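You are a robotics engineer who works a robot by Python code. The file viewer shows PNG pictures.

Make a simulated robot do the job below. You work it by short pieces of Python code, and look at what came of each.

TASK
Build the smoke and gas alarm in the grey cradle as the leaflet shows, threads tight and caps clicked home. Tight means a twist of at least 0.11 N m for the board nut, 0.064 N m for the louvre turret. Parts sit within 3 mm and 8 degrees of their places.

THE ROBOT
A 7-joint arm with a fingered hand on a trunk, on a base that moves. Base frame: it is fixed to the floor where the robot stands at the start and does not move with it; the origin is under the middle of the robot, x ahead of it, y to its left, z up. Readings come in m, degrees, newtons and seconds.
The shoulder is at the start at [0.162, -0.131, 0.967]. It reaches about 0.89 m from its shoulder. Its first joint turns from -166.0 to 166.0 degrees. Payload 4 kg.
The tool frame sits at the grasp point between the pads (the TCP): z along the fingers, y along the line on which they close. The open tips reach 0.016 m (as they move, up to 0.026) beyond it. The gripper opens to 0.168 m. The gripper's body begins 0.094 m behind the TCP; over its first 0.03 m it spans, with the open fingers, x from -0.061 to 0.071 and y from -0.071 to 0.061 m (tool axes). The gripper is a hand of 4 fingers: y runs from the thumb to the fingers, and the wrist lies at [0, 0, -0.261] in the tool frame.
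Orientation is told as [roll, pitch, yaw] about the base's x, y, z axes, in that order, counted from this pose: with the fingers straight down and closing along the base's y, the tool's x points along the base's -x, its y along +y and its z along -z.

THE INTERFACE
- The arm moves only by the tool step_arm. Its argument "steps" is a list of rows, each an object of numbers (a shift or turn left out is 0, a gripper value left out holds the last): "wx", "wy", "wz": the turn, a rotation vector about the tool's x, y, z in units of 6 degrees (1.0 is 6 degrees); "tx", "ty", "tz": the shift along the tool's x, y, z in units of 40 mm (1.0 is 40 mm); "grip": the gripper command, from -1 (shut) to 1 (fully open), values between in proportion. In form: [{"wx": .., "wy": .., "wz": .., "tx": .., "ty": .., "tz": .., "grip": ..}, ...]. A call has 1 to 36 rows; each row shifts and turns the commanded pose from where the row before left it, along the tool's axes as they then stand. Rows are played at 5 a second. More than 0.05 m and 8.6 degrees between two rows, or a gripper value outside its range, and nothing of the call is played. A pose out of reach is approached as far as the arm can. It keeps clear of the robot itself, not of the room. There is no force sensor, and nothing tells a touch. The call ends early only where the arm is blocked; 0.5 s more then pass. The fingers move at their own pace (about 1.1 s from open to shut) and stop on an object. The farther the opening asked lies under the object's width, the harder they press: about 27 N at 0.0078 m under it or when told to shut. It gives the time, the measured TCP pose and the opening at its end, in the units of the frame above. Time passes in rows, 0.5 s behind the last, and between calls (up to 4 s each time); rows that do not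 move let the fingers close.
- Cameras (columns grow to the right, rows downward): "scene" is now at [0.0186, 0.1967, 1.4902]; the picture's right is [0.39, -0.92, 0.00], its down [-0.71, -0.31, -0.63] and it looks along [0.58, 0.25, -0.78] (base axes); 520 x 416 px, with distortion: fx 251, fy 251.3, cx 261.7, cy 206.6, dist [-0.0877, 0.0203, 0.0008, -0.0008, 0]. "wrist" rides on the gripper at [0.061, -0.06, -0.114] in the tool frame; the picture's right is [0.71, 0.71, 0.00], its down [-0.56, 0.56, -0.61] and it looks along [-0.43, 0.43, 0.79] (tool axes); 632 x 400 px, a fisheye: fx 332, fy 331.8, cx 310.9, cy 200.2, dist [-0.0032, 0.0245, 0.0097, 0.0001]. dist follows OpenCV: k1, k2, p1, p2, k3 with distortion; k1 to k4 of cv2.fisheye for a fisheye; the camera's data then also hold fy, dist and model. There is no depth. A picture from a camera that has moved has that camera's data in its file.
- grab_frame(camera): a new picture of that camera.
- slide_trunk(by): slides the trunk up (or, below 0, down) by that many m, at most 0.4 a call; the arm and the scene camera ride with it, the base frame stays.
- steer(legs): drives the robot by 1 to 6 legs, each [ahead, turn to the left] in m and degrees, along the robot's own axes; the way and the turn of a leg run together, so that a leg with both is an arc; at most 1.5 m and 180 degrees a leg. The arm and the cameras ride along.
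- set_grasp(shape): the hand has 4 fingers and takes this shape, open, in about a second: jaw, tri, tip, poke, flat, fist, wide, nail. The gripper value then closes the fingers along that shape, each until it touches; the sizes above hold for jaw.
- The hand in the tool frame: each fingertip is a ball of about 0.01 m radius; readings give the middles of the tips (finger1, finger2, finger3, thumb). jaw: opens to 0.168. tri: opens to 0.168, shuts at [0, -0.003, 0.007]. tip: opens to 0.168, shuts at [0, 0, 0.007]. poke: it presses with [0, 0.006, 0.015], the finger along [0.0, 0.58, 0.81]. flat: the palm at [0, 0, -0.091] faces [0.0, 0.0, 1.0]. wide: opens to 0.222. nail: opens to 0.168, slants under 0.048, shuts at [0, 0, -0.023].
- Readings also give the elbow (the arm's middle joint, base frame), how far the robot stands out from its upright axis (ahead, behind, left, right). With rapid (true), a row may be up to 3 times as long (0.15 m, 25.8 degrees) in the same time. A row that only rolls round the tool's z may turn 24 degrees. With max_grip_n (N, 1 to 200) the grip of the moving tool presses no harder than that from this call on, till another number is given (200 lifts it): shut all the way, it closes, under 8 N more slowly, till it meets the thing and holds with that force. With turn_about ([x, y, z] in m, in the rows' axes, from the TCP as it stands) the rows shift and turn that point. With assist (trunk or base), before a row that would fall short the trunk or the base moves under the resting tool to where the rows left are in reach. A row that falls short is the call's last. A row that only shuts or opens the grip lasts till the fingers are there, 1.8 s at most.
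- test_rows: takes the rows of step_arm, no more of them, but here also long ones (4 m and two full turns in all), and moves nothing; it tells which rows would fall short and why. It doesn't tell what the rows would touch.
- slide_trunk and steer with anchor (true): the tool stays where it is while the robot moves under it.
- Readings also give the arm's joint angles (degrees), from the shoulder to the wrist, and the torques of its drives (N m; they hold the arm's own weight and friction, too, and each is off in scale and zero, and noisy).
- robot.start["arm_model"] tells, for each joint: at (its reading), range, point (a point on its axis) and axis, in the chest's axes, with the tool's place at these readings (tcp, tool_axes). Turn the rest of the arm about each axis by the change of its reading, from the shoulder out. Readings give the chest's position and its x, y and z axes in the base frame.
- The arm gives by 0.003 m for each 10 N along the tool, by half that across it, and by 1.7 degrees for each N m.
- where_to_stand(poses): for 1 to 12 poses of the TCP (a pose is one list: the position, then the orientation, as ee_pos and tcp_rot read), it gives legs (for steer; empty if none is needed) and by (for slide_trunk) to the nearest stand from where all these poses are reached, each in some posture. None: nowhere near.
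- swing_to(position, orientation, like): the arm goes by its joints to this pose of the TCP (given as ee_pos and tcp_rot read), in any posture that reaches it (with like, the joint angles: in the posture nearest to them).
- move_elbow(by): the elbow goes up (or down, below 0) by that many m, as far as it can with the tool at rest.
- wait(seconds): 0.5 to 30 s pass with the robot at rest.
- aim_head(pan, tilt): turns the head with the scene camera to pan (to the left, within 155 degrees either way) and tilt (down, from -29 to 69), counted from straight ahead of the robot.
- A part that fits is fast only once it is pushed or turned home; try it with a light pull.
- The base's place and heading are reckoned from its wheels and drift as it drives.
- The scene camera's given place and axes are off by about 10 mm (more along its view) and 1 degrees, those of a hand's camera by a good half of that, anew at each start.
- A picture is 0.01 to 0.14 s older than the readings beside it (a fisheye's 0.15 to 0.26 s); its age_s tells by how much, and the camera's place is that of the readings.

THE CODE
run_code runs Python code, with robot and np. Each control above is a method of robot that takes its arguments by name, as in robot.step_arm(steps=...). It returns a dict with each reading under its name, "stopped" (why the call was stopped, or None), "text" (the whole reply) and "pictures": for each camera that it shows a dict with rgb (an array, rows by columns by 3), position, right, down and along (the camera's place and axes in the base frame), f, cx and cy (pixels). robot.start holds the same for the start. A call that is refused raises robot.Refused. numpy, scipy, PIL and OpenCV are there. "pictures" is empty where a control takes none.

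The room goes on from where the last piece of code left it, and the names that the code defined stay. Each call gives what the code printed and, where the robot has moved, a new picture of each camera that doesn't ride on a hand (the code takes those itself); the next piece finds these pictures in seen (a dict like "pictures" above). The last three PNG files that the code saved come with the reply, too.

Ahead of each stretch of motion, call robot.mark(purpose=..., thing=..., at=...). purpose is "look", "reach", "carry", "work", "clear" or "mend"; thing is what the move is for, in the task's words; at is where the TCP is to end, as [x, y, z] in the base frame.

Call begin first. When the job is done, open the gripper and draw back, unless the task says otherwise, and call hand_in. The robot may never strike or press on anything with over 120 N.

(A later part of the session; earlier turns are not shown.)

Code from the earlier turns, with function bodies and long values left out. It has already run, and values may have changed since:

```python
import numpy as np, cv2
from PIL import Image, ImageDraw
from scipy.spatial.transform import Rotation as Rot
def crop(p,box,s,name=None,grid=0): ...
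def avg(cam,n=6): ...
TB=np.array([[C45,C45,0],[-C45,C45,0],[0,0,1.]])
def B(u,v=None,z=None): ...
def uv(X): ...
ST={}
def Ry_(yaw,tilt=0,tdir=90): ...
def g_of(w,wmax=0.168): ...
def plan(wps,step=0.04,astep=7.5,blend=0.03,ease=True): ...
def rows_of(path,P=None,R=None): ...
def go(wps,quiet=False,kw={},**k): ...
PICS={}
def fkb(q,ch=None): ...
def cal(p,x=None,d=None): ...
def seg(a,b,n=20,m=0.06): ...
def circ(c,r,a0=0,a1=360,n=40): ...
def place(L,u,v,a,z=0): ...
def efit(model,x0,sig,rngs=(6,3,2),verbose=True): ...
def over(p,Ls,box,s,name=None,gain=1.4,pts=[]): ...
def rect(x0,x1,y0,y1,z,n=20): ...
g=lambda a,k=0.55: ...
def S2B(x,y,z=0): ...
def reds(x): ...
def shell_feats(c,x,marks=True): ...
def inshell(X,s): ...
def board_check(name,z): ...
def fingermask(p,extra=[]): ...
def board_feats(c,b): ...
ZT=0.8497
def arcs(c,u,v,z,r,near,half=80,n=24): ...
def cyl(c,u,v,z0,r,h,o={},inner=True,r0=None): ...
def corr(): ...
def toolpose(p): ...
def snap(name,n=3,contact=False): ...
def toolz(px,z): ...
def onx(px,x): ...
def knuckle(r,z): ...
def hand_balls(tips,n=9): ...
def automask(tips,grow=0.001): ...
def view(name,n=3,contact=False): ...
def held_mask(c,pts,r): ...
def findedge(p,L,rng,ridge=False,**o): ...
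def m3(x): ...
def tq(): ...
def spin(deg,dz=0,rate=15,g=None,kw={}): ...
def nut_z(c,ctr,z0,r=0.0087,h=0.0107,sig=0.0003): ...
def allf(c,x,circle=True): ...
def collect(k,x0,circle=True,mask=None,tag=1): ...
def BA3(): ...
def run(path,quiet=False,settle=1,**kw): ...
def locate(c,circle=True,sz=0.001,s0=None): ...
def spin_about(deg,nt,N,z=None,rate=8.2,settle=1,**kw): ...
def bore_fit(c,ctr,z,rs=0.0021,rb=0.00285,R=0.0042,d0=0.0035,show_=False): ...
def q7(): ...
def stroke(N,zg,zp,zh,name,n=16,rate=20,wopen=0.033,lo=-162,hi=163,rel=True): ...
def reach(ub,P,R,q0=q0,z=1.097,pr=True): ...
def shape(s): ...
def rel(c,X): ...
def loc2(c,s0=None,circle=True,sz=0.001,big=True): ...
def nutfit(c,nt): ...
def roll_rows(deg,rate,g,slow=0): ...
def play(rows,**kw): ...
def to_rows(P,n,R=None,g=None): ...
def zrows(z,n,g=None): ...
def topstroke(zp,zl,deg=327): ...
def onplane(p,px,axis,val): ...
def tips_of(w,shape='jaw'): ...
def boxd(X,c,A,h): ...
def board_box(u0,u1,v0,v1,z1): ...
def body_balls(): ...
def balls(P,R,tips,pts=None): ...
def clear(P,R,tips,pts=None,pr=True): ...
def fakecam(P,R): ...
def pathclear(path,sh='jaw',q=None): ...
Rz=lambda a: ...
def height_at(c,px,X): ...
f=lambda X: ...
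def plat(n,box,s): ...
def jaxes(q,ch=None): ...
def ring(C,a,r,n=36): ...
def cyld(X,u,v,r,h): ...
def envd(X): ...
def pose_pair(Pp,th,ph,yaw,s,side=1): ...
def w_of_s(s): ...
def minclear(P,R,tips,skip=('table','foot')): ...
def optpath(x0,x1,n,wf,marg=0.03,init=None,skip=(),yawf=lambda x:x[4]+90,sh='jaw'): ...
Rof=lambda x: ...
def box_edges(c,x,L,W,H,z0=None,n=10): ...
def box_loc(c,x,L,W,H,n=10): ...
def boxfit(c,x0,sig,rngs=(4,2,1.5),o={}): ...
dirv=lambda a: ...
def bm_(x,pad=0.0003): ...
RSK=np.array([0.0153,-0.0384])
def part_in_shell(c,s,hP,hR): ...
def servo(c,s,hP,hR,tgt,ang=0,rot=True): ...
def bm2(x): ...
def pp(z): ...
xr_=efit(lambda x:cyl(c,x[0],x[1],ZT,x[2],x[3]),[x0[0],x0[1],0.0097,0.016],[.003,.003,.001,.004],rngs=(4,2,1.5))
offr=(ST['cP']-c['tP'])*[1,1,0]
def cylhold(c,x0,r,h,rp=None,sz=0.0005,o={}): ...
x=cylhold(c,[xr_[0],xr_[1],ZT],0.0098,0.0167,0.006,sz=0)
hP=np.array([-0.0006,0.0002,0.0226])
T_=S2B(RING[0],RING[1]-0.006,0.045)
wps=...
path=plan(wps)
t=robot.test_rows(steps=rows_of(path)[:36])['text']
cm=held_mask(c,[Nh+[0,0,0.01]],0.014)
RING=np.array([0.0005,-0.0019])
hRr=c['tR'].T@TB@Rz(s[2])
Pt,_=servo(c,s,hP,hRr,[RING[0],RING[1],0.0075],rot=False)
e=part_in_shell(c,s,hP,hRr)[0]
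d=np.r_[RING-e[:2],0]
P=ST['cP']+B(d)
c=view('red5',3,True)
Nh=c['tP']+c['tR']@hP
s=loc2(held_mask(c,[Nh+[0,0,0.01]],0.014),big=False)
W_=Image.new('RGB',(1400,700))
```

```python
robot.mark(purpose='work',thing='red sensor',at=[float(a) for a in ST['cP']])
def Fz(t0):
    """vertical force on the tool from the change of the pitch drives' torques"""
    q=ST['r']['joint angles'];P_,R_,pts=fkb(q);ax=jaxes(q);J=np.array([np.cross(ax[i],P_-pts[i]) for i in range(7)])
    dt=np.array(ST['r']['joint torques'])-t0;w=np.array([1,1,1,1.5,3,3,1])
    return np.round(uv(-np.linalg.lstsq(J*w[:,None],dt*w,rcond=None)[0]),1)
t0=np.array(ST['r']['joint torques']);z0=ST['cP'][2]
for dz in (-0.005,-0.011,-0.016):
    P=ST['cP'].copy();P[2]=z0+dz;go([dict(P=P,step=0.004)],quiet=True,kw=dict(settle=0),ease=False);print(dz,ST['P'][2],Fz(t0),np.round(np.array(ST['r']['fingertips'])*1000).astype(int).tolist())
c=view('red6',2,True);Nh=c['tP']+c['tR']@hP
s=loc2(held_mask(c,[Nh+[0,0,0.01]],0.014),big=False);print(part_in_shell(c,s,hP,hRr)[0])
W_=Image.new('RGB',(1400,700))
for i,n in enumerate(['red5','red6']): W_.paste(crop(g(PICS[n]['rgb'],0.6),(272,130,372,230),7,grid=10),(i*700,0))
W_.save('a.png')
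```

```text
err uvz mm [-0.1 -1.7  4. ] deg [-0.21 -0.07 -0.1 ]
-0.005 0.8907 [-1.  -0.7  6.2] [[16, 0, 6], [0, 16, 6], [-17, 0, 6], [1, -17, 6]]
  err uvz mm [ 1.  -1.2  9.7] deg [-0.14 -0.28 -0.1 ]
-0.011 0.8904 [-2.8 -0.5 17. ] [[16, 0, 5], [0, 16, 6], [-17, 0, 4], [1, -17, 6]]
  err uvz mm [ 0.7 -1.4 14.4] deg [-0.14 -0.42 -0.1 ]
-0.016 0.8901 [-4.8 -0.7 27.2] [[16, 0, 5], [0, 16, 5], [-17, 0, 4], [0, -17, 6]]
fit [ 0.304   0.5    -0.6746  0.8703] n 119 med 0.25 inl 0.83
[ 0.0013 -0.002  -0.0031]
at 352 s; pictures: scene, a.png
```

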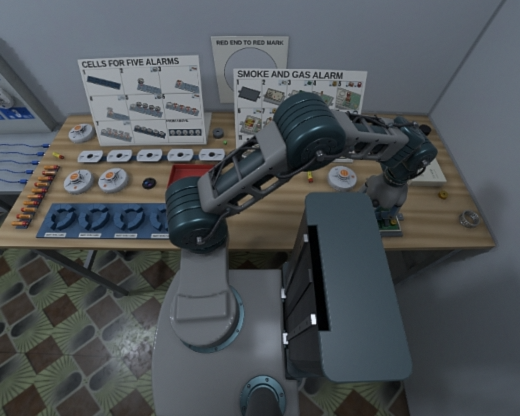

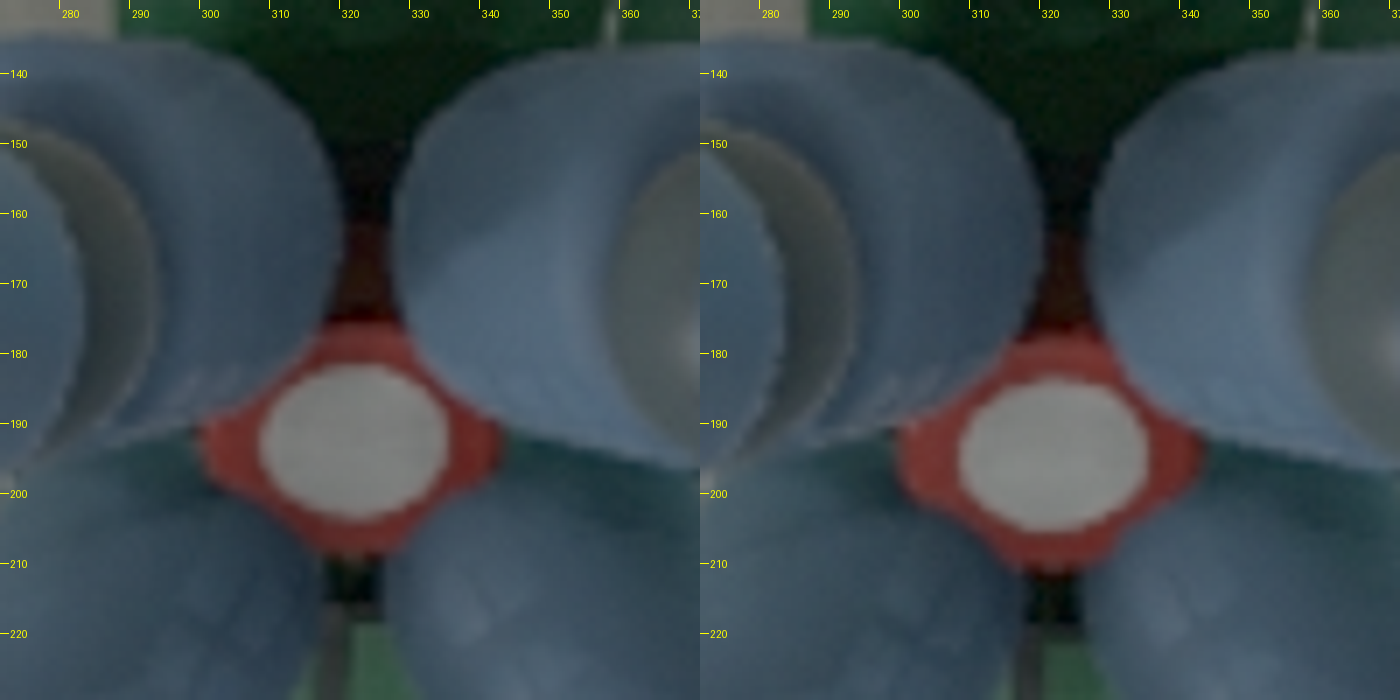

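```python
P=ST['cP'].copy();P[2]=z0+0.002;go([dict(P=P,step=0.006)],quiet=True,kw=dict(settle=2));print(ST['P'][2],Fz(t0),np.round(np.array(ST['r']['fingertips'])*1000).astype(int).tolist())
c=view('red7',2,True)
W_=Image.new('RGB',(1400,700))
for i,n in enumerate(['red6','red7']): W_.paste(crop(g(PICS[n]['rgb'],0.6),(272,130,372,230),7,grid=10),(i*700,0))
W_.save('a.png')
```

```text
err uvz mm [ 0.5 -1.   3.1] deg [-0.28  0.   -0.1 ]
0.8968 [-0.1 -0.1 -0. ] [[16, 0, 6], [0, 16, 6], [-17, 0, 4], [0, -17, 6]]
at 354 s; pictures: scene, a.png
```

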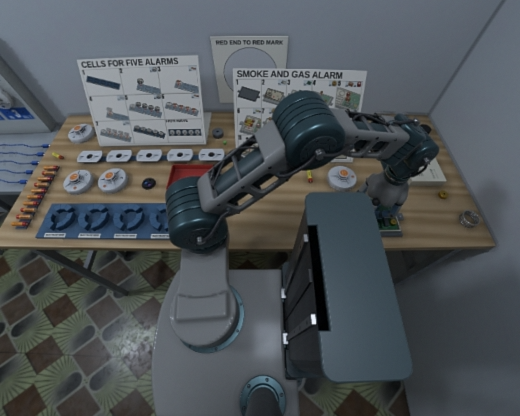

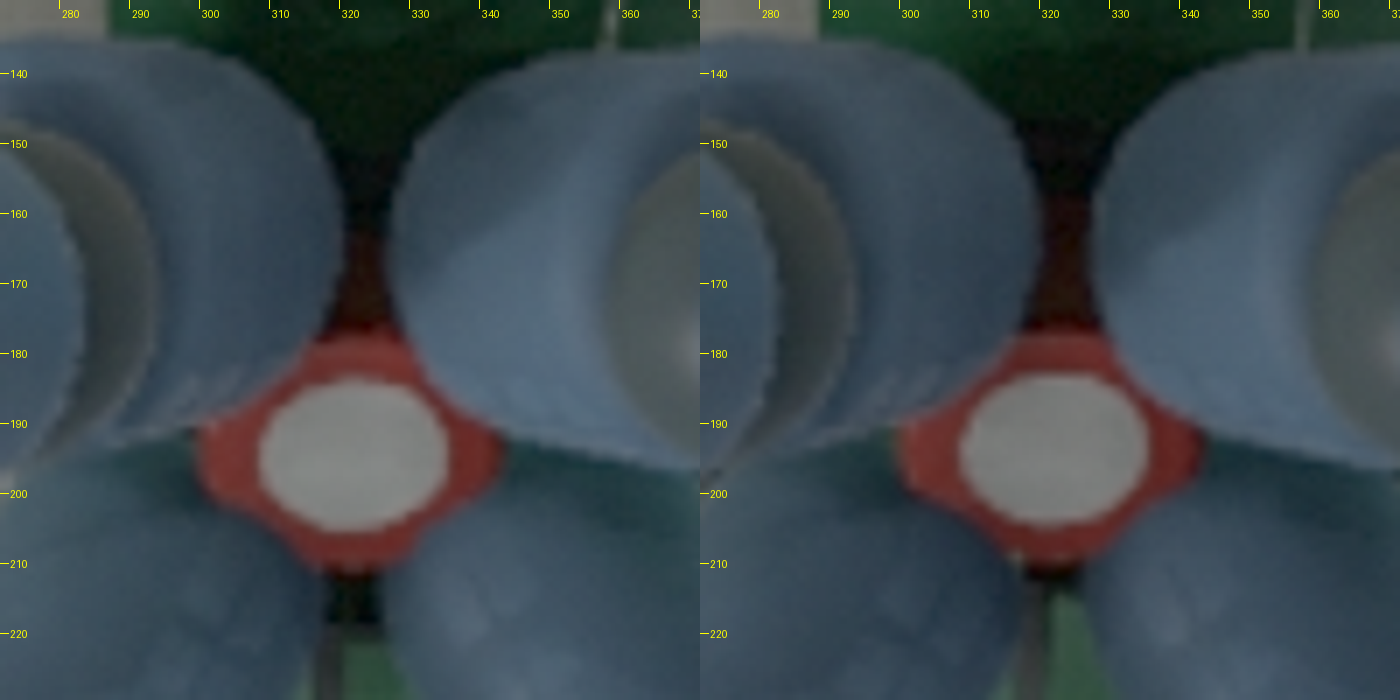

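```python
P=ST['cP'].copy()
def atz(z): Q=P.copy();Q[2]=z;return Q
go([dict(P=atz(z0+0.009),step=0.005)],quiet=True,kw=dict(settle=0),ease=False)
go([dict(P=atz(z0-0.0015),step=0.004)],quiet=True,kw=dict(settle=0));print(ST['P'][2],Fz(t0))
R=ST['cR']
run([(atz(z0+0.001),R,g_of(0.028)),(atz(z0+0.011),R,g_of(0.03)),(atz(z0+0.022),R,g_of(0.03))],quiet=True,settle=2,max_grip_n=200)
c=view('red8',5);s=loc2(c,big=False)
X=place([RING[0],RING[1],-0.002],*s)
x=efit(lambda x:cyl(c,x[0],x[1],x[2],0.0098,0.0167)[::2]+[(c,circ((x[0],x[1],x[2]+0.0174),0.0061,n=24),{})],X,[.0003,.0003,.003],rngs=(4,2,1.5));print(inshell(x,s))
over(c,[circ((x[0],x[1],x[2]+0.0174),0.0061,n=24),circ((x[0],x[1],x[2]+0.0167),0.0098)]+bm2(list(place([RSK[0],RSK[1]],0,0,0)[:2] if False else place([RSK[0],RSK[1],0],*s)[:2])+[s[2],s[3]-0.0025]),(252,110,392,250),6,'a.png',gain=1.8)
```

```text
err uvz mm [ 1.2 -1.   1.7] deg [-0.21 -0.07  0.  ]
  err uvz mm [ 1.8 -0.9  7.1] deg [-0.21 -0.07 -0.1 ]
0.8973 [-2.1 -2.1  8.4]
  err uvz mm [-0.3  1.   3.2] deg [-0.21 -0.07 -0.1 ]
fit [ 0.3041  0.5001 -0.3806  0.8703] n 117 med 0.26 inl 0.97
fit [0.3046 0.4981 0.8708] n 13 med 0.25 inl 0.92
[ 0.0005 -0.0019  0.0005]
at 357 s; pictures: scene, a.png
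```

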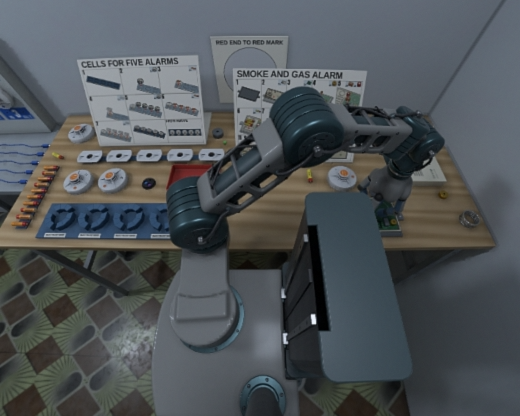

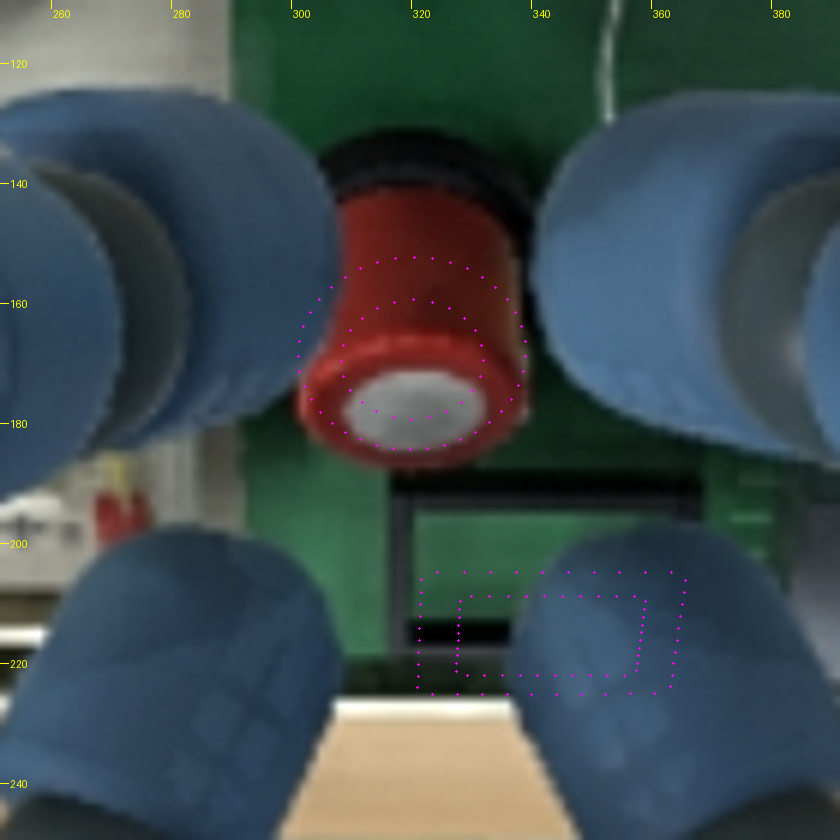

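```python
crop(g(c['rgb'],0.7),(0,0,632,400),2.4,'a.png',grid=50)
sc=avg('scene',8);crop(g(sc['rgb'],0.7),(0,100,520,416),3,'b.png',grid=20)
crop(g(PICS['red3']['rgb'],0.7),(0,0,632,400),2.4,'c.png',grid=50)
```

```text
at 357 s; pictures: a.png, b.png, c.png
```

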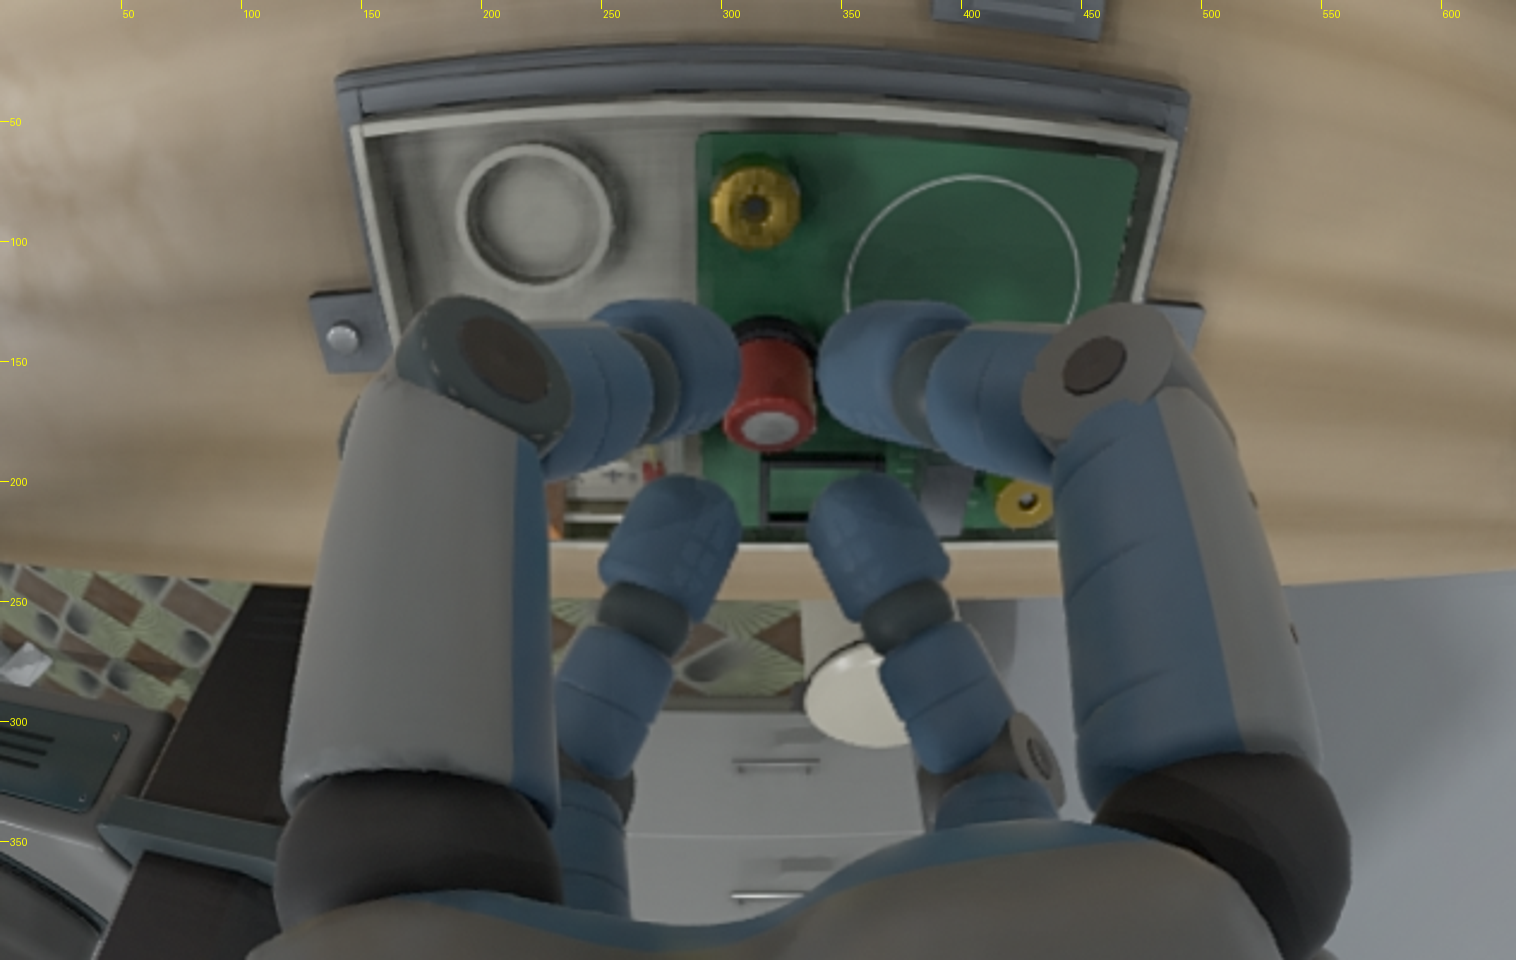

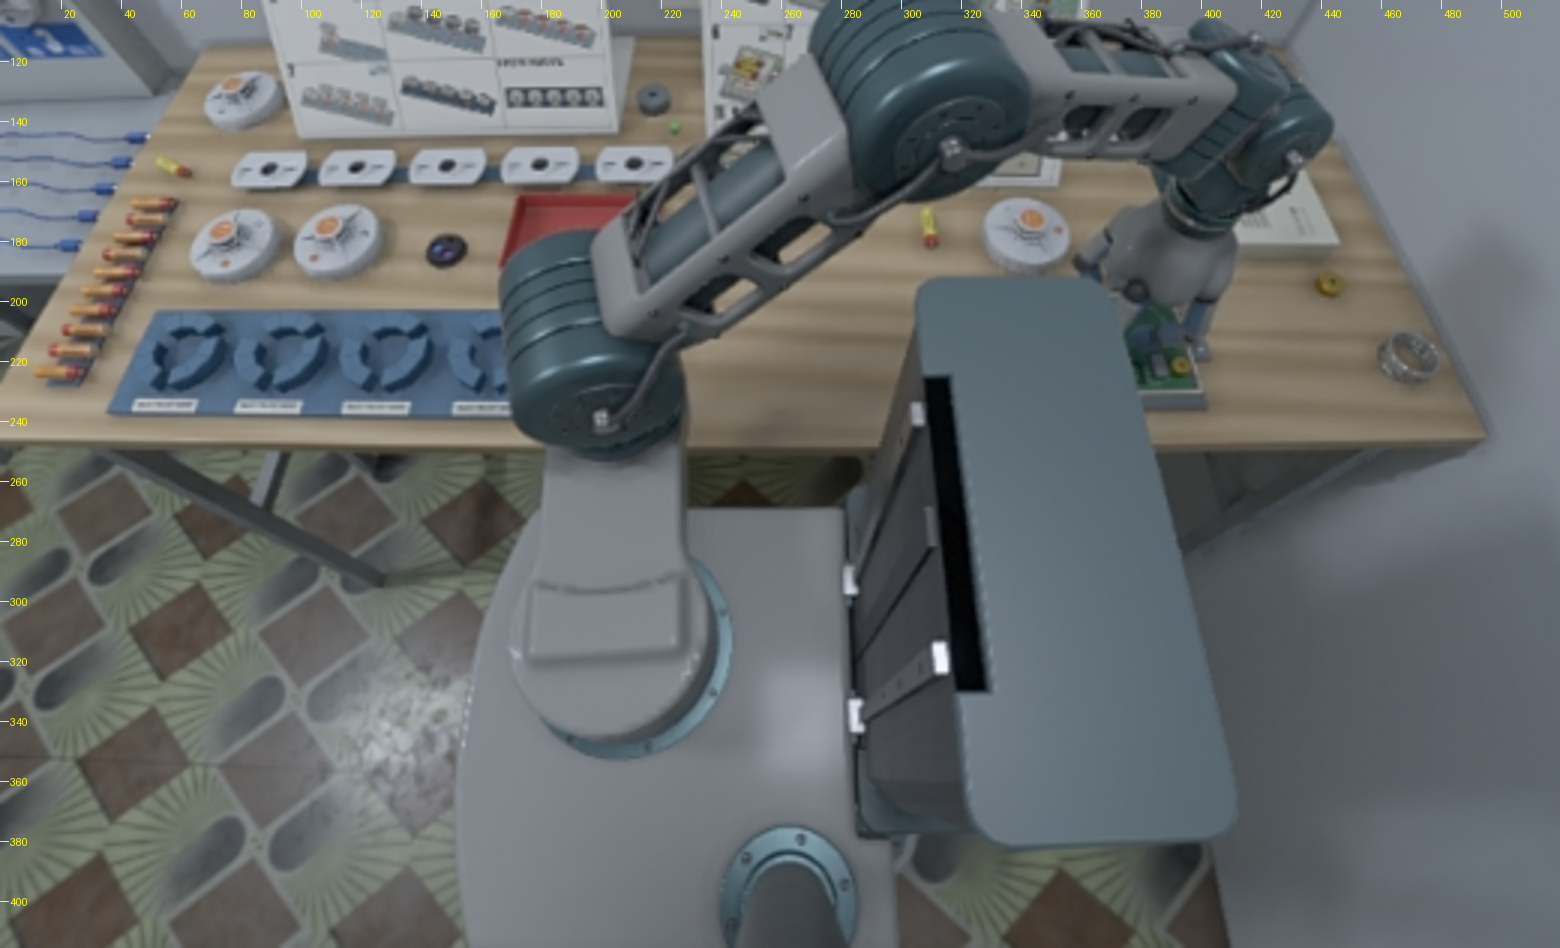

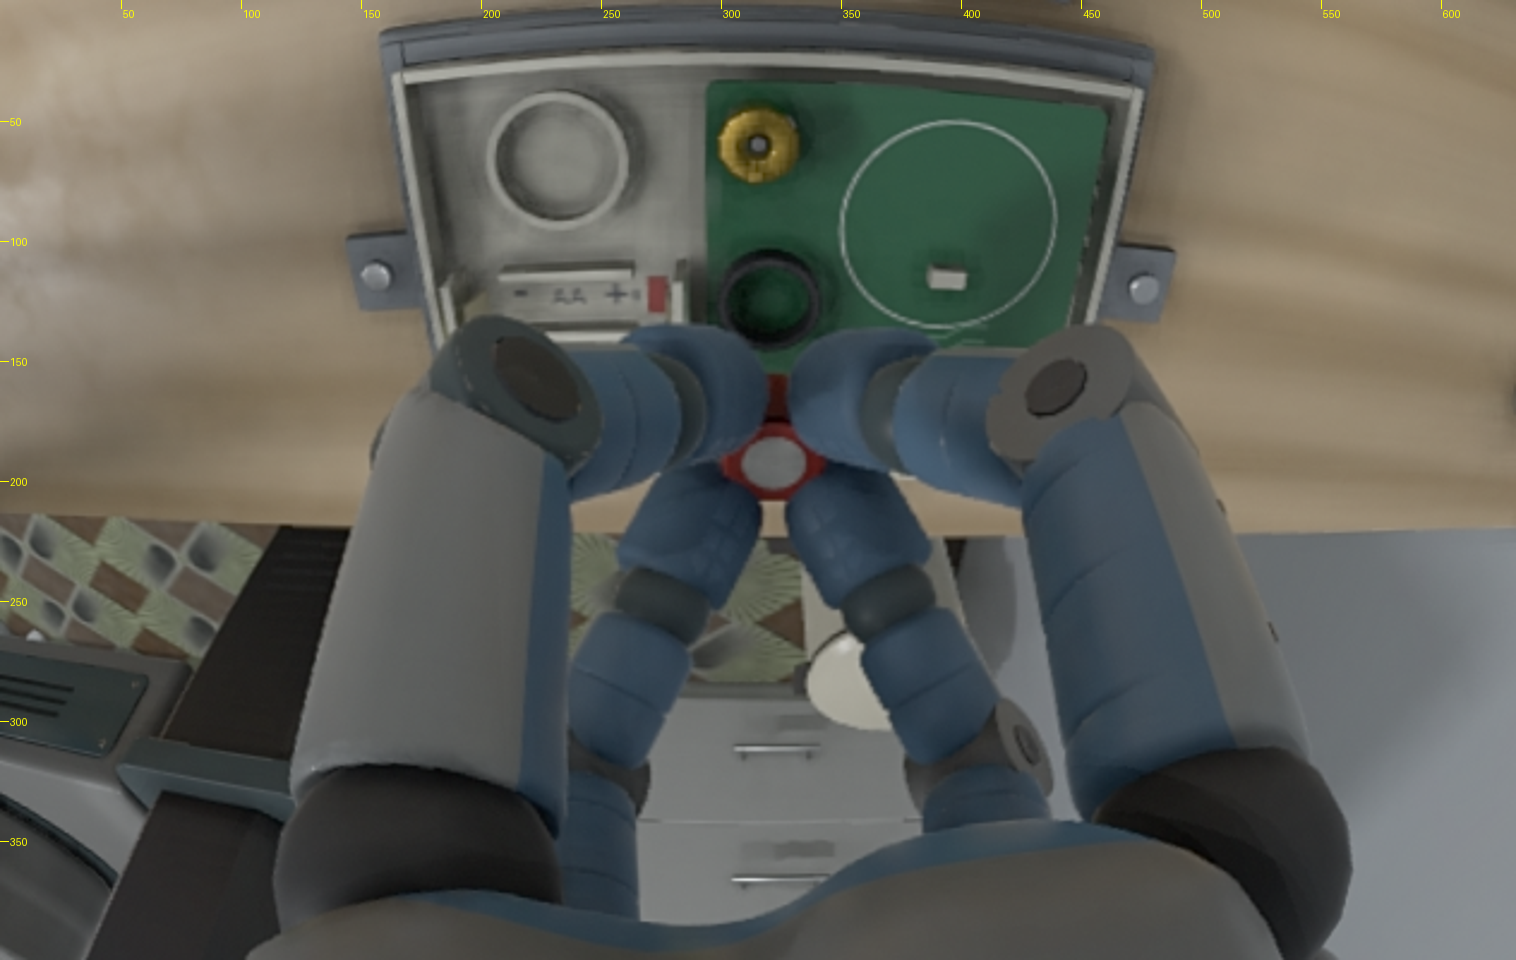

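```python
c=cal('red8');c['mask']=None;s8=s.copy()
def tcyl(c,x,r,h,rp,hp=0.0007):
    """x: bottom centre uvz + tilt about u, v (deg)"""
    Rm=Rot.from_euler('xy',x[3:5],degrees=True).as_matrix();f=lambda L:np.array(L)@Rm.T+x[:3]
    o=Rm.T@(uv(c['position'])-x[:3]);a=np.degrees(np.arctan2(o[1],o[0]))
    return [f(circ((0,0,h),r,a+70,a+290,30)),f(circ((0,0,h),r,a-60,a+60,16)),f(circ((0,0,h+hp),rp,n=24)),f(circ((0,0,0),r,a-40,a+60,14)),f(seg((r*np.cos(np.radians(a+88)),r*np.sin(np.radians(a+88)),0),(r*np.cos(np.radians(a+88)),r*np.sin(np.radians(a+88)),h),8,0.2))]
X=place([RING[0],RING[1]+0.001,0.001],*s8)
xt=efit(lambda x:[(c,e,{}) for e in tcyl(c,x,0.0099,0.0167,0.0061)],list(X)+[21,0],[.001,.002,.001,6,4],rngs=(4,2,1.5))
print(inshell(xt[:3],s8))
over(c,tcyl(c,xt,0.0099,0.0167,0.0061)+[place(circ((RING[0],RING[1],0.004),r),*s8) for r in (0.0105,0.0132)],(285,120,355,200),11,'a.png',gain=2.2)
```

```text
fit [ 0.3048  0.4986  0.8716 19.3454  0.5043] n 80 med 0.21 inl 0.93
[ 0.0006 -0.0015  0.0014]
at 357 s; pictures: a.png
```

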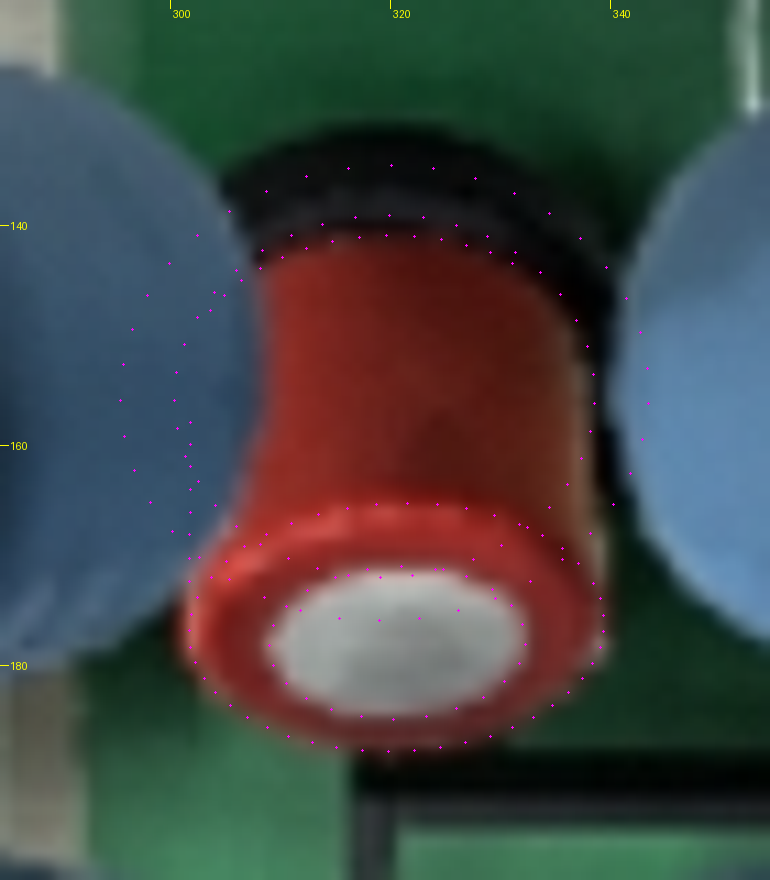

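```python
robot.mark(purpose='mend',thing='red sensor',at=[float(a) for a in ST['cP']])
off=ST['cP']-c['tP'];off[2]=-0.0018
ax_=B(0,-np.sin(np.radians(19.3)),np.cos(np.radians(19.3)));Rg=Ry_(180,17,90)
tipc=B(xt[:3])+ax_*0.0160;Pg=tipc-Rg@[0,0,0.007]+off
go([dict(P=Pg-Rg[:,2]*0.016,R=Rg,g=g_of(0.03),step=0.01,astep=6),dict(P=Pg,g=g_of(0.028),step=0.007)],quiet=True,kw=dict(settle=1));print(Fz(t0))
play([dict(grip=g_of(0.022)),dict(grip=-1.),dict(),dict(),dict()],max_grip_n=10)
c1=view('red9',2,True)
Pup=B(place([RING[0],RING[1]-0.0003,0.012+0.023],*s8))+off
go([dict(P=Pg-Rg[:,2]*0.009,step=0.005),dict(P=Pup,R=Ry_(180,-2,90),step=0.006,astep=5)],quiet=True,kw=dict(settle=2))
c=view('red10',3);print(ST['r']['fingertips'])
W_=Image.new('RGB',(1500,700))
for i,n in enumerate(['red4','red9','red10']): W_.paste(crop(g(PICS[n]['rgb'],0.6),(287,130,357,230),7,grid=10),(i*500,0))
W_.save('a.png')
```

```text
err uvz mm [1.  0.1 3.1] deg [-0.09  0.1  -0.02]
[ 0.3 -1.2  4.6]
t 360.9 q7 69.1 P [0.3063 0.49   0.8948] err [ 1.5 -0.3  3.2] tq [0.49, -0.18, -17.02, -4.98, -0.44, -0.18, 0.01] tips [[16, 0, 5], [0, 15, 4], [-16, 1, 5], [0, -20, 5]]
  err uvz mm [ 0.7 -0.8  2.2] deg [-0.33  0.07 -0.08]
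[[0.0164, -0.0001, 0.0054], [-0.0002, 0.0156, 0.0035], [-0.0165, 0.0007, 0.0052], [0.0, -0.0195, 0.0052]]
at 363 s; pictures: scene, a.png
```

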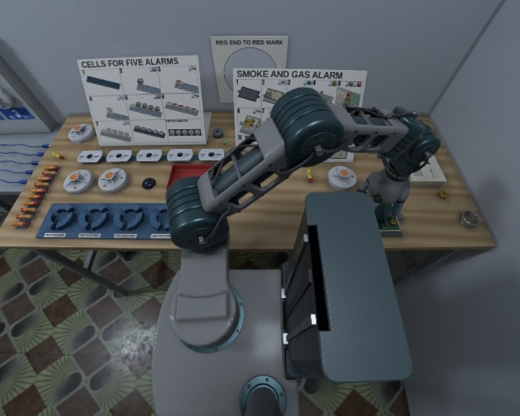

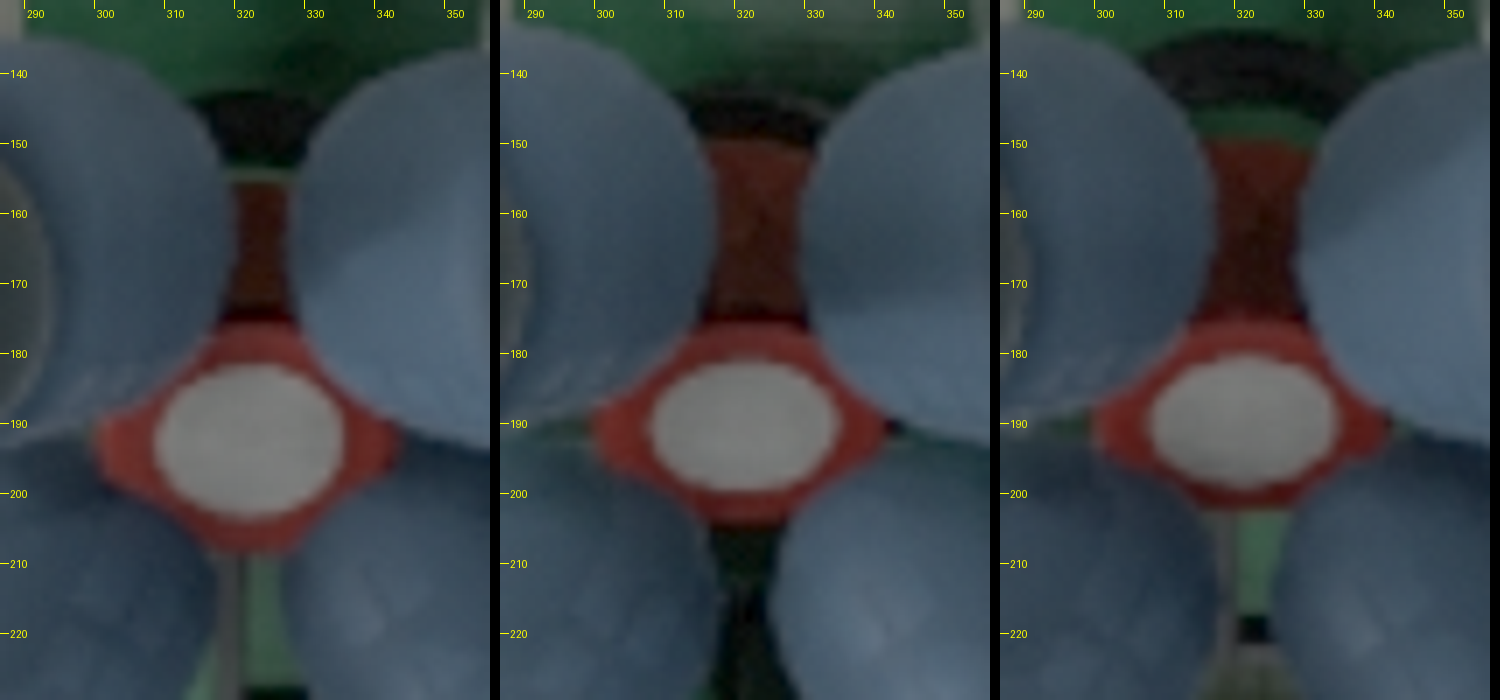

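```python
def tcyl2(c,x,r,h,rp,hp=0.0007,w=14):
    Rm=Rot.from_euler('xy',x[3:5],degrees=True).as_matrix();f=lambda L:np.array(L)@Rm.T+x[:3]
    o=uv(c['position'])-x[:3];a=np.degrees(np.arctan2(o[1],o[0]))
    return [f(circ((0,0,h+hp),rp,n=28)),f(circ((0,0,0),r,a-w,a+w,8))]+[f(circ((0,0,h),r,a+k-w,a+k+w,6)) for k in (0,90,180,270)]
for nm,x0 in (('red4',None),('red10',9)):
    cc=cal(nm);cc['mask']=None
    Xb=uv(cc['tP']+cc['tR']@np.array([-0.0006,0.0002,0.0226]))+([0,0.0035,0.0003] if x0 else 0)
    xt=efit(lambda x:[(cc,e,{}) for e in tcyl2(cc,x,0.0099,0.0167,0.0061)],list(Xb)+[x0 or 0,0],[.002,.002,.0008,6,2],rngs=(3,2,1.5));print(rel(cc,xt[:3]))
over(cc,tcyl2(cc,xt,0.0099,0.0167,0.0061),(287,130,357,230),9,'a.png',gain=3)
```

```text
fit [0.3043 0.5012 0.8801 2.1726 0.0854] n 53 med 0.18 inl 0.91
[ 0.0002 -0.0008  0.0218]
fit [0.304  0.5001 0.8814 9.7831 0.305 ] n 56 med 0.19 inl 0.88
[ 0.0019 -0.0031  0.0235]
at 363 s; pictures: a.png
```

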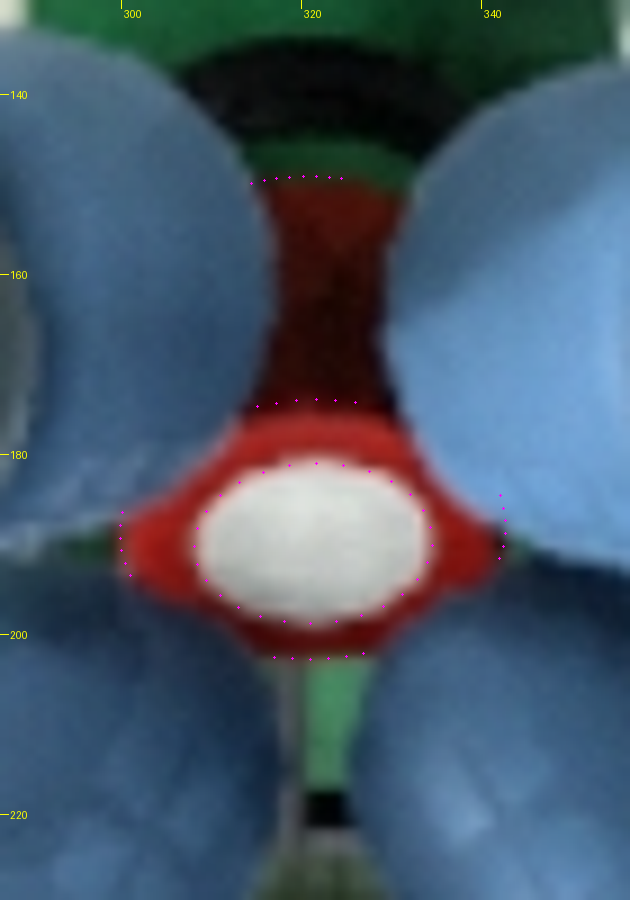

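```python
RING=np.array([0.0005,-0.0022])
c=cal('red10');hP=np.array([0.00185,-0.00225,0.0239]);hR=c['tR'].T@TB@Rot.from_euler('xy',[8.5,-1.5],degrees=True).as_matrix()
c['mask']=automask(PICS['red10']['tips']);s=loc2(held_mask(c,[c['tP']+c['tR']@hP+[0,0,0.01]],0.014),big=False)
Pt,Rt=servo(c,s,hP,hR,[RING[0],RING[1],0.0075],ang=-s[2])
go([dict(P=Pt,R=Rt,step=0.004,astep=4)],quiet=True,kw=dict(settle=2))
c=view('red11',4);s=loc2(held_mask(c,[c['tP']+c['tR']@hP+[0,0,0.01]],0.014),big=False);e=part_in_shell(c,s,hP,hR);print(e)
Xb=uv(c['tP']+c['tR']@hP)
over(c,[circ(Xb,0.0099,n=60)]+[place(circ((RING[0],RING[1],0.005),r,n=40),*s) for r in (0.0105,0.0132)],(287,130,357,230),9,'a.png',gain=3)
```

```text
fit [ 0.3037  0.4997 -0.5626  0.8705] n 128 med 0.23 inl 0.85
  err uvz mm [ 1.8 -0.2  0.9] deg [ 0.06 -0.03 -0.04]
fit [ 0.304   0.5004 -0.4931  0.8703] n 133 med 0.3 inl 0.75
(array([ 0.0005, -0.0026,  0.0072]), array([ 0.19, -0.04,  0.49]))
at 365 s; pictures: scene, a.png
```

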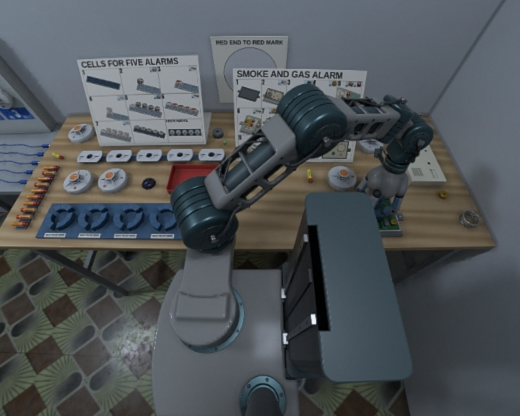

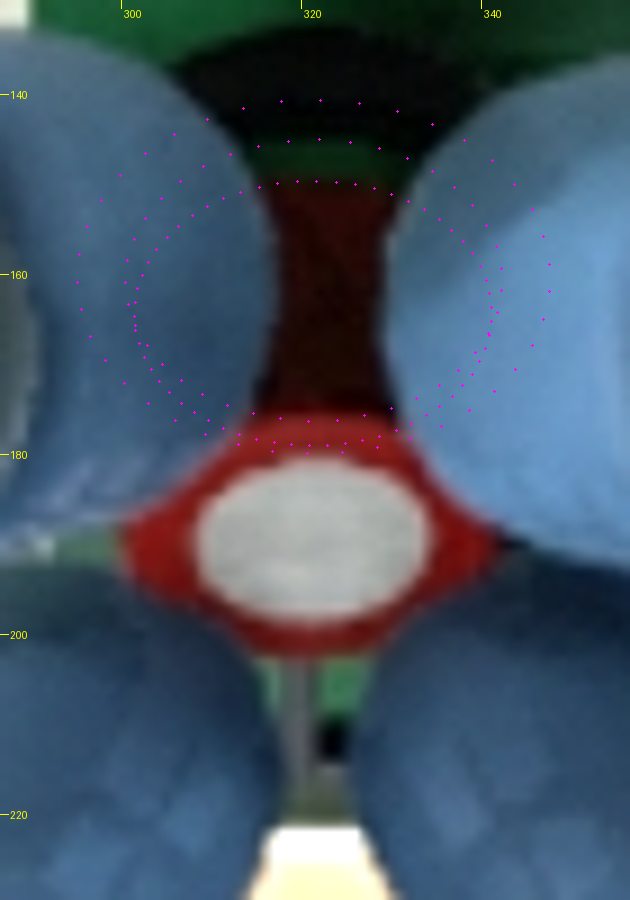

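```python
t0=np.array(ST['r']['joint torques']);P=ST['cP']+B(0,0.0003,0)
go([dict(P=P+[0,0,-0.0065],step=0.0025)],quiet=True,kw=dict(settle=1));print(ST['P'][2],Fz(t0))
c=view('red12',3,True);s=loc2(held_mask(c,[c['tP']+c['tR']@hP+[0,0,0.01]],0.014),big=False);e=part_in_shell(c,s,hP,hR);print(e)
Xb=uv(c['tP']+c['tR']@hP)
over(c,[circ(Xb,0.0099,n=60)]+[place(circ((RING[0],RING[1],0.005),r,n=40),*s) for r in (0.0105,0.0132)],(287,130,357,230),9,'a.png',gain=3)
```

```text
err uvz mm [ 0.8 -1.2  2.6] deg [ 0.06 -0.03 -0.04]
0.8966 [-0.2 -0.1 -0. ]
fit [ 0.304   0.5003 -0.5686  0.8712] n 126 med 0.26 inl 0.85
(array([ 0.0006, -0.0026,  0.0013]), array([ 0.18, -0.05,  0.57]))
at 367 s; pictures: scene, a.png
```

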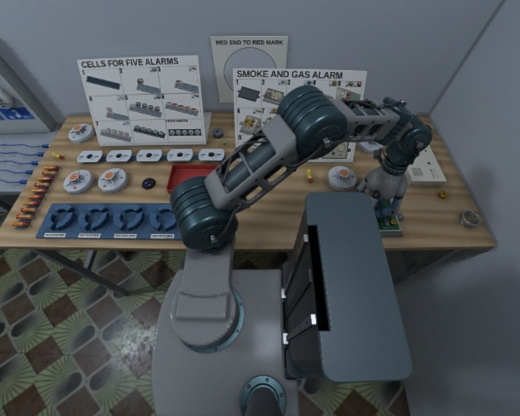

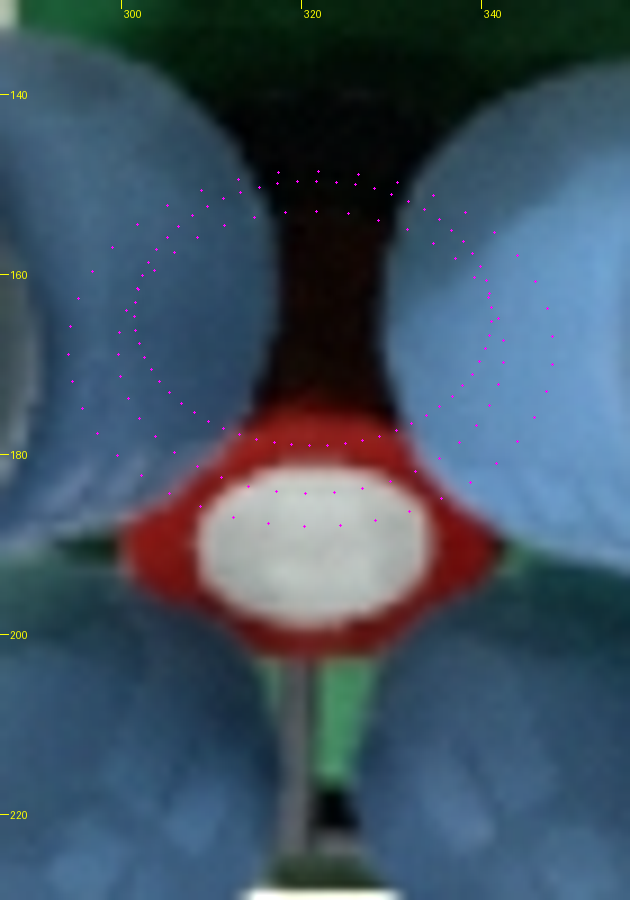

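```python
P=ST['cP'].copy();R=ST['cR']
go([dict(P=P+[0,0,-0.0035],step=0.003)],quiet=True,kw=dict(settle=0),ease=False);print(ST['P'][2],Fz(t0))
run([(P+[0,0,-0.002],R,g_of(0.029))],quiet=True,settle=0,max_grip_n=200)
Pv=B(place([RING[0],RING[1],0.048],*s))+(ST['cP']-ST['P'])*[1,1,0]*0.5
go([dict(P=P+[0,0,0.012],g=g_of(0.031),step=0.008),dict(P=Pv,R=Ry_(180),step=0.012)],quiet=True,kw=dict(settle=2))
c=view('red13',5);s=loc2(c,big=False);cc=dict(c);cc['mask']=None
X=place([RING[0],RING[1],-0.002],*s)
xt=efit(lambda x:[(cc,e,{}) for e in tcyl(cc,x,0.0099,0.0167,0.0061)[:3]],list(X)+[0,0],[.0004,.0004,.003,1,1],rngs=(4,2,1.5));print(inshell(xt[:3],s),rel(c,xt[:3]))
over(c,tcyl(c,xt,0.0099,0.0167,0.0061),(212,110,392,250),6,'a.png',gain=1.8)
```

```text
err uvz mm [0.6 0.3 5.1] deg [-0.02 -0.1  -0.03]
0.8956 [-0.1  0.3  6.4]
  err uvz mm [0.8 0.6 3.3] deg [-0.09 -0.03 -0.03]
  err uvz mm [0.7 0.2 3.6] deg [-0.14 -0.28 -0.1 ]
fit [ 0.3038  0.5012 -0.3266  0.87  ] n 129 med 0.26 inl 0.94
fit [ 0.3042  0.499   0.869   0.1263 -0.5976] n 58 med 0.18 inl 0.97
[ 0.0004 -0.0022 -0.001 ] [ 0.0002 -0.0004  0.0519]
at 371 s; pictures: scene, a.png
```

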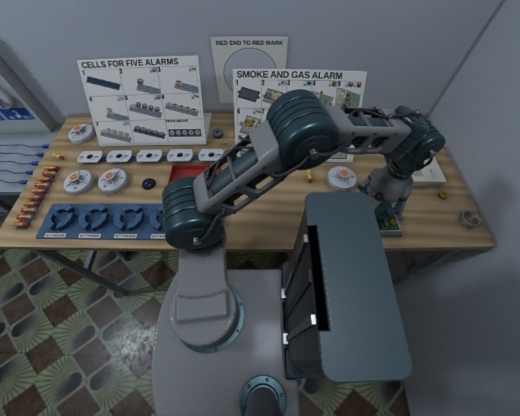

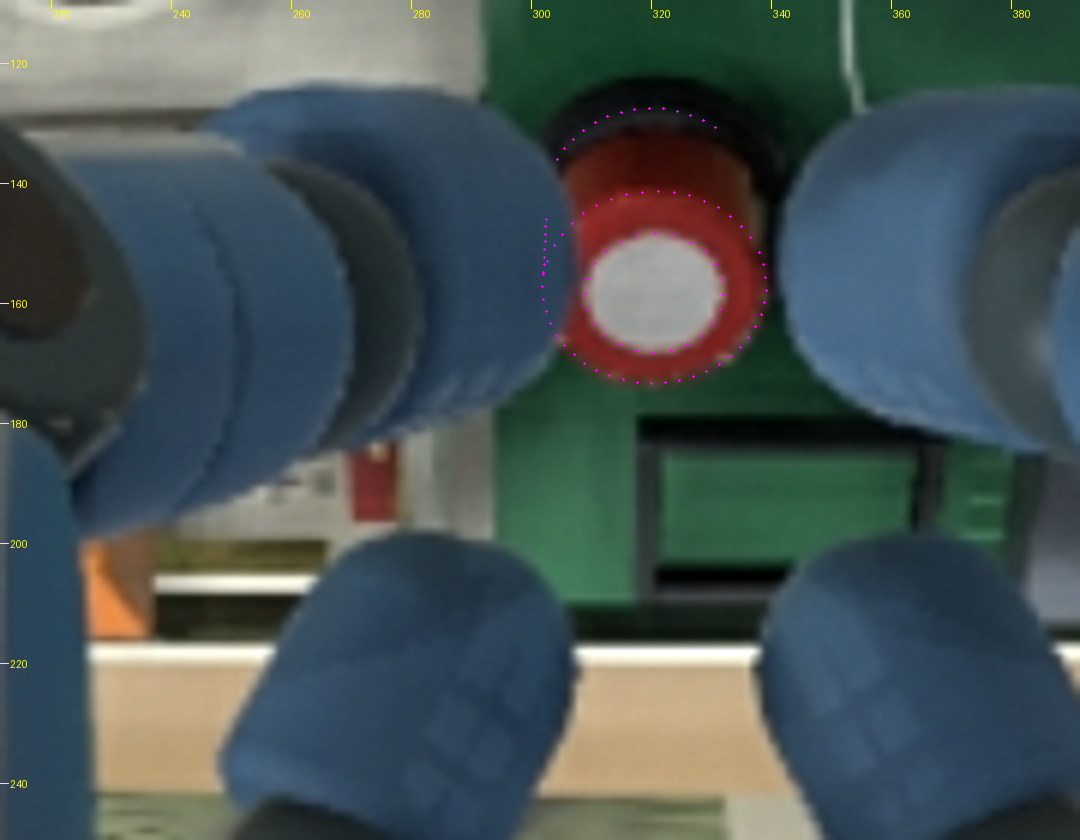

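```python
robot.mark(purpose='work',thing='red sensor',at=[float(a) for a in ST['cP']+[0,0,-0.018]])
GS=g_of(0.002);Pv=ST['cP'].copy()
play([dict(grip=GS),dict(),dict()]);t0=np.array(ST['r']['joint torques'])
def press(dzs,P0,step=0.005):
    for dz in dzs:
        go([dict(P=P0+[0,0,dz],step=step)],quiet=True,kw=dict(settle=0),ease=False);print('   dz',dz,'z',ST['P'][2],'F',Fz(t0),np.round(np.array(ST['r']['fingertips'])*1000).astype(int).tolist())
press([-0.020,-0.026,-0.031,-0.036],Pv,0.007)
go([dict(P=Pv+[0,0,-0.010],step=0.012)],quiet=True,kw=dict(settle=0));print(Fz(t0))
go([dict(P=Pv,g=g_of(0.031),step=0.012)],quiet=True,kw=dict(settle=2))
c=view('red14',5);s=loc2(c,big=False);cc=dict(c);cc['mask']=None
X=place([RING[0],RING[1],-0.002],*s)
xt=efit(lambda x:[(cc,e,{}) for e in tcyl(cc,x,0.0099,0.0167,0.0061)[:3]],list(X)+[0,0],[.0004,.0004,.003,1,1],rngs=(4,2,1.5));print(inshell(xt[:3],s),rel(c,xt[:3]))
W_=Image.new('RGB',(1400,700))
for i,n in enumerate(['red13','red14']): W_.paste(crop(g(PICS[n]['rgb'],0.5),(285,112,355,182),10,grid=10),(i*700,0))
W_.save('a.png')
```

```text
t 372.7 q7 59.8 P [0.3047 0.4977 0.9229] err [ 0.6 -0.1  3.7] tq [0.36, -0.04, -17.82, -5.57, 0.05, 0.01, -0.01] tips [[10, 0, 8], [1, 8, 8], [-10, 0, 7], [0, -8, 7]]
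  err uvz mm [ 1.3 -1.   7.1] deg [ 0.   -0.28 -0.  ]
   dz -0.02 z 0.9063 F [-1.6 -0.5 12.2] [[10, 0, 9], [1, 8, 8], [-10, 0, 7], [0, -8, 7]]
  err uvz mm [ 1.5 -0.8 13. ] deg [ 0.21 -0.35 -0.1 ]
   dz -0.026 z 0.9062 F [-3.5 -0.3 23.9] [[10, 0, 9], [0, 10, 8], [-11, 0, 6], [1, -7, 7]]
  err uvz mm [ 1.6 -0.8 17.8] deg [ 0.28 -0.42 -0.1 ]
   dz -0.031 z 0.906 F [-5.  -0.8 34.6] [[10, 0, 10], [0, 10, 8], [-11, 0, 8], [1, -7, 7]]
  err uvz mm [ 0.9 -0.9 21.6] deg [ 0.5  -0.49  0.1 ]
   dz -0.036 z 0.9048 F [-6.2  0.9 44.2] [[10, 0, 10], [0, 10, 8], [-11, -1, 7], [1, -7, 7]]
  err uvz mm [ 1.1 -0.3  1.7] deg [-0.14 -0.14 -0.2 ]
[-0.3 -0.3  0.1]
  err uvz mm [ 1.7 -0.6  1.5] deg [-0.07 -0.21 -0.2 ]
fit [ 0.303   0.5007 -0.4389  0.8707] n 129 med 0.19 inl 0.89
fit [ 0.3039  0.4985  0.8698 -0.2217  0.2937] n 50 med 0.24 inl 0.96
[ 0.0009 -0.0022 -0.0009] [-0.0002 -0.0009  0.0507]
at 378 s; pictures: scene, a.png
```

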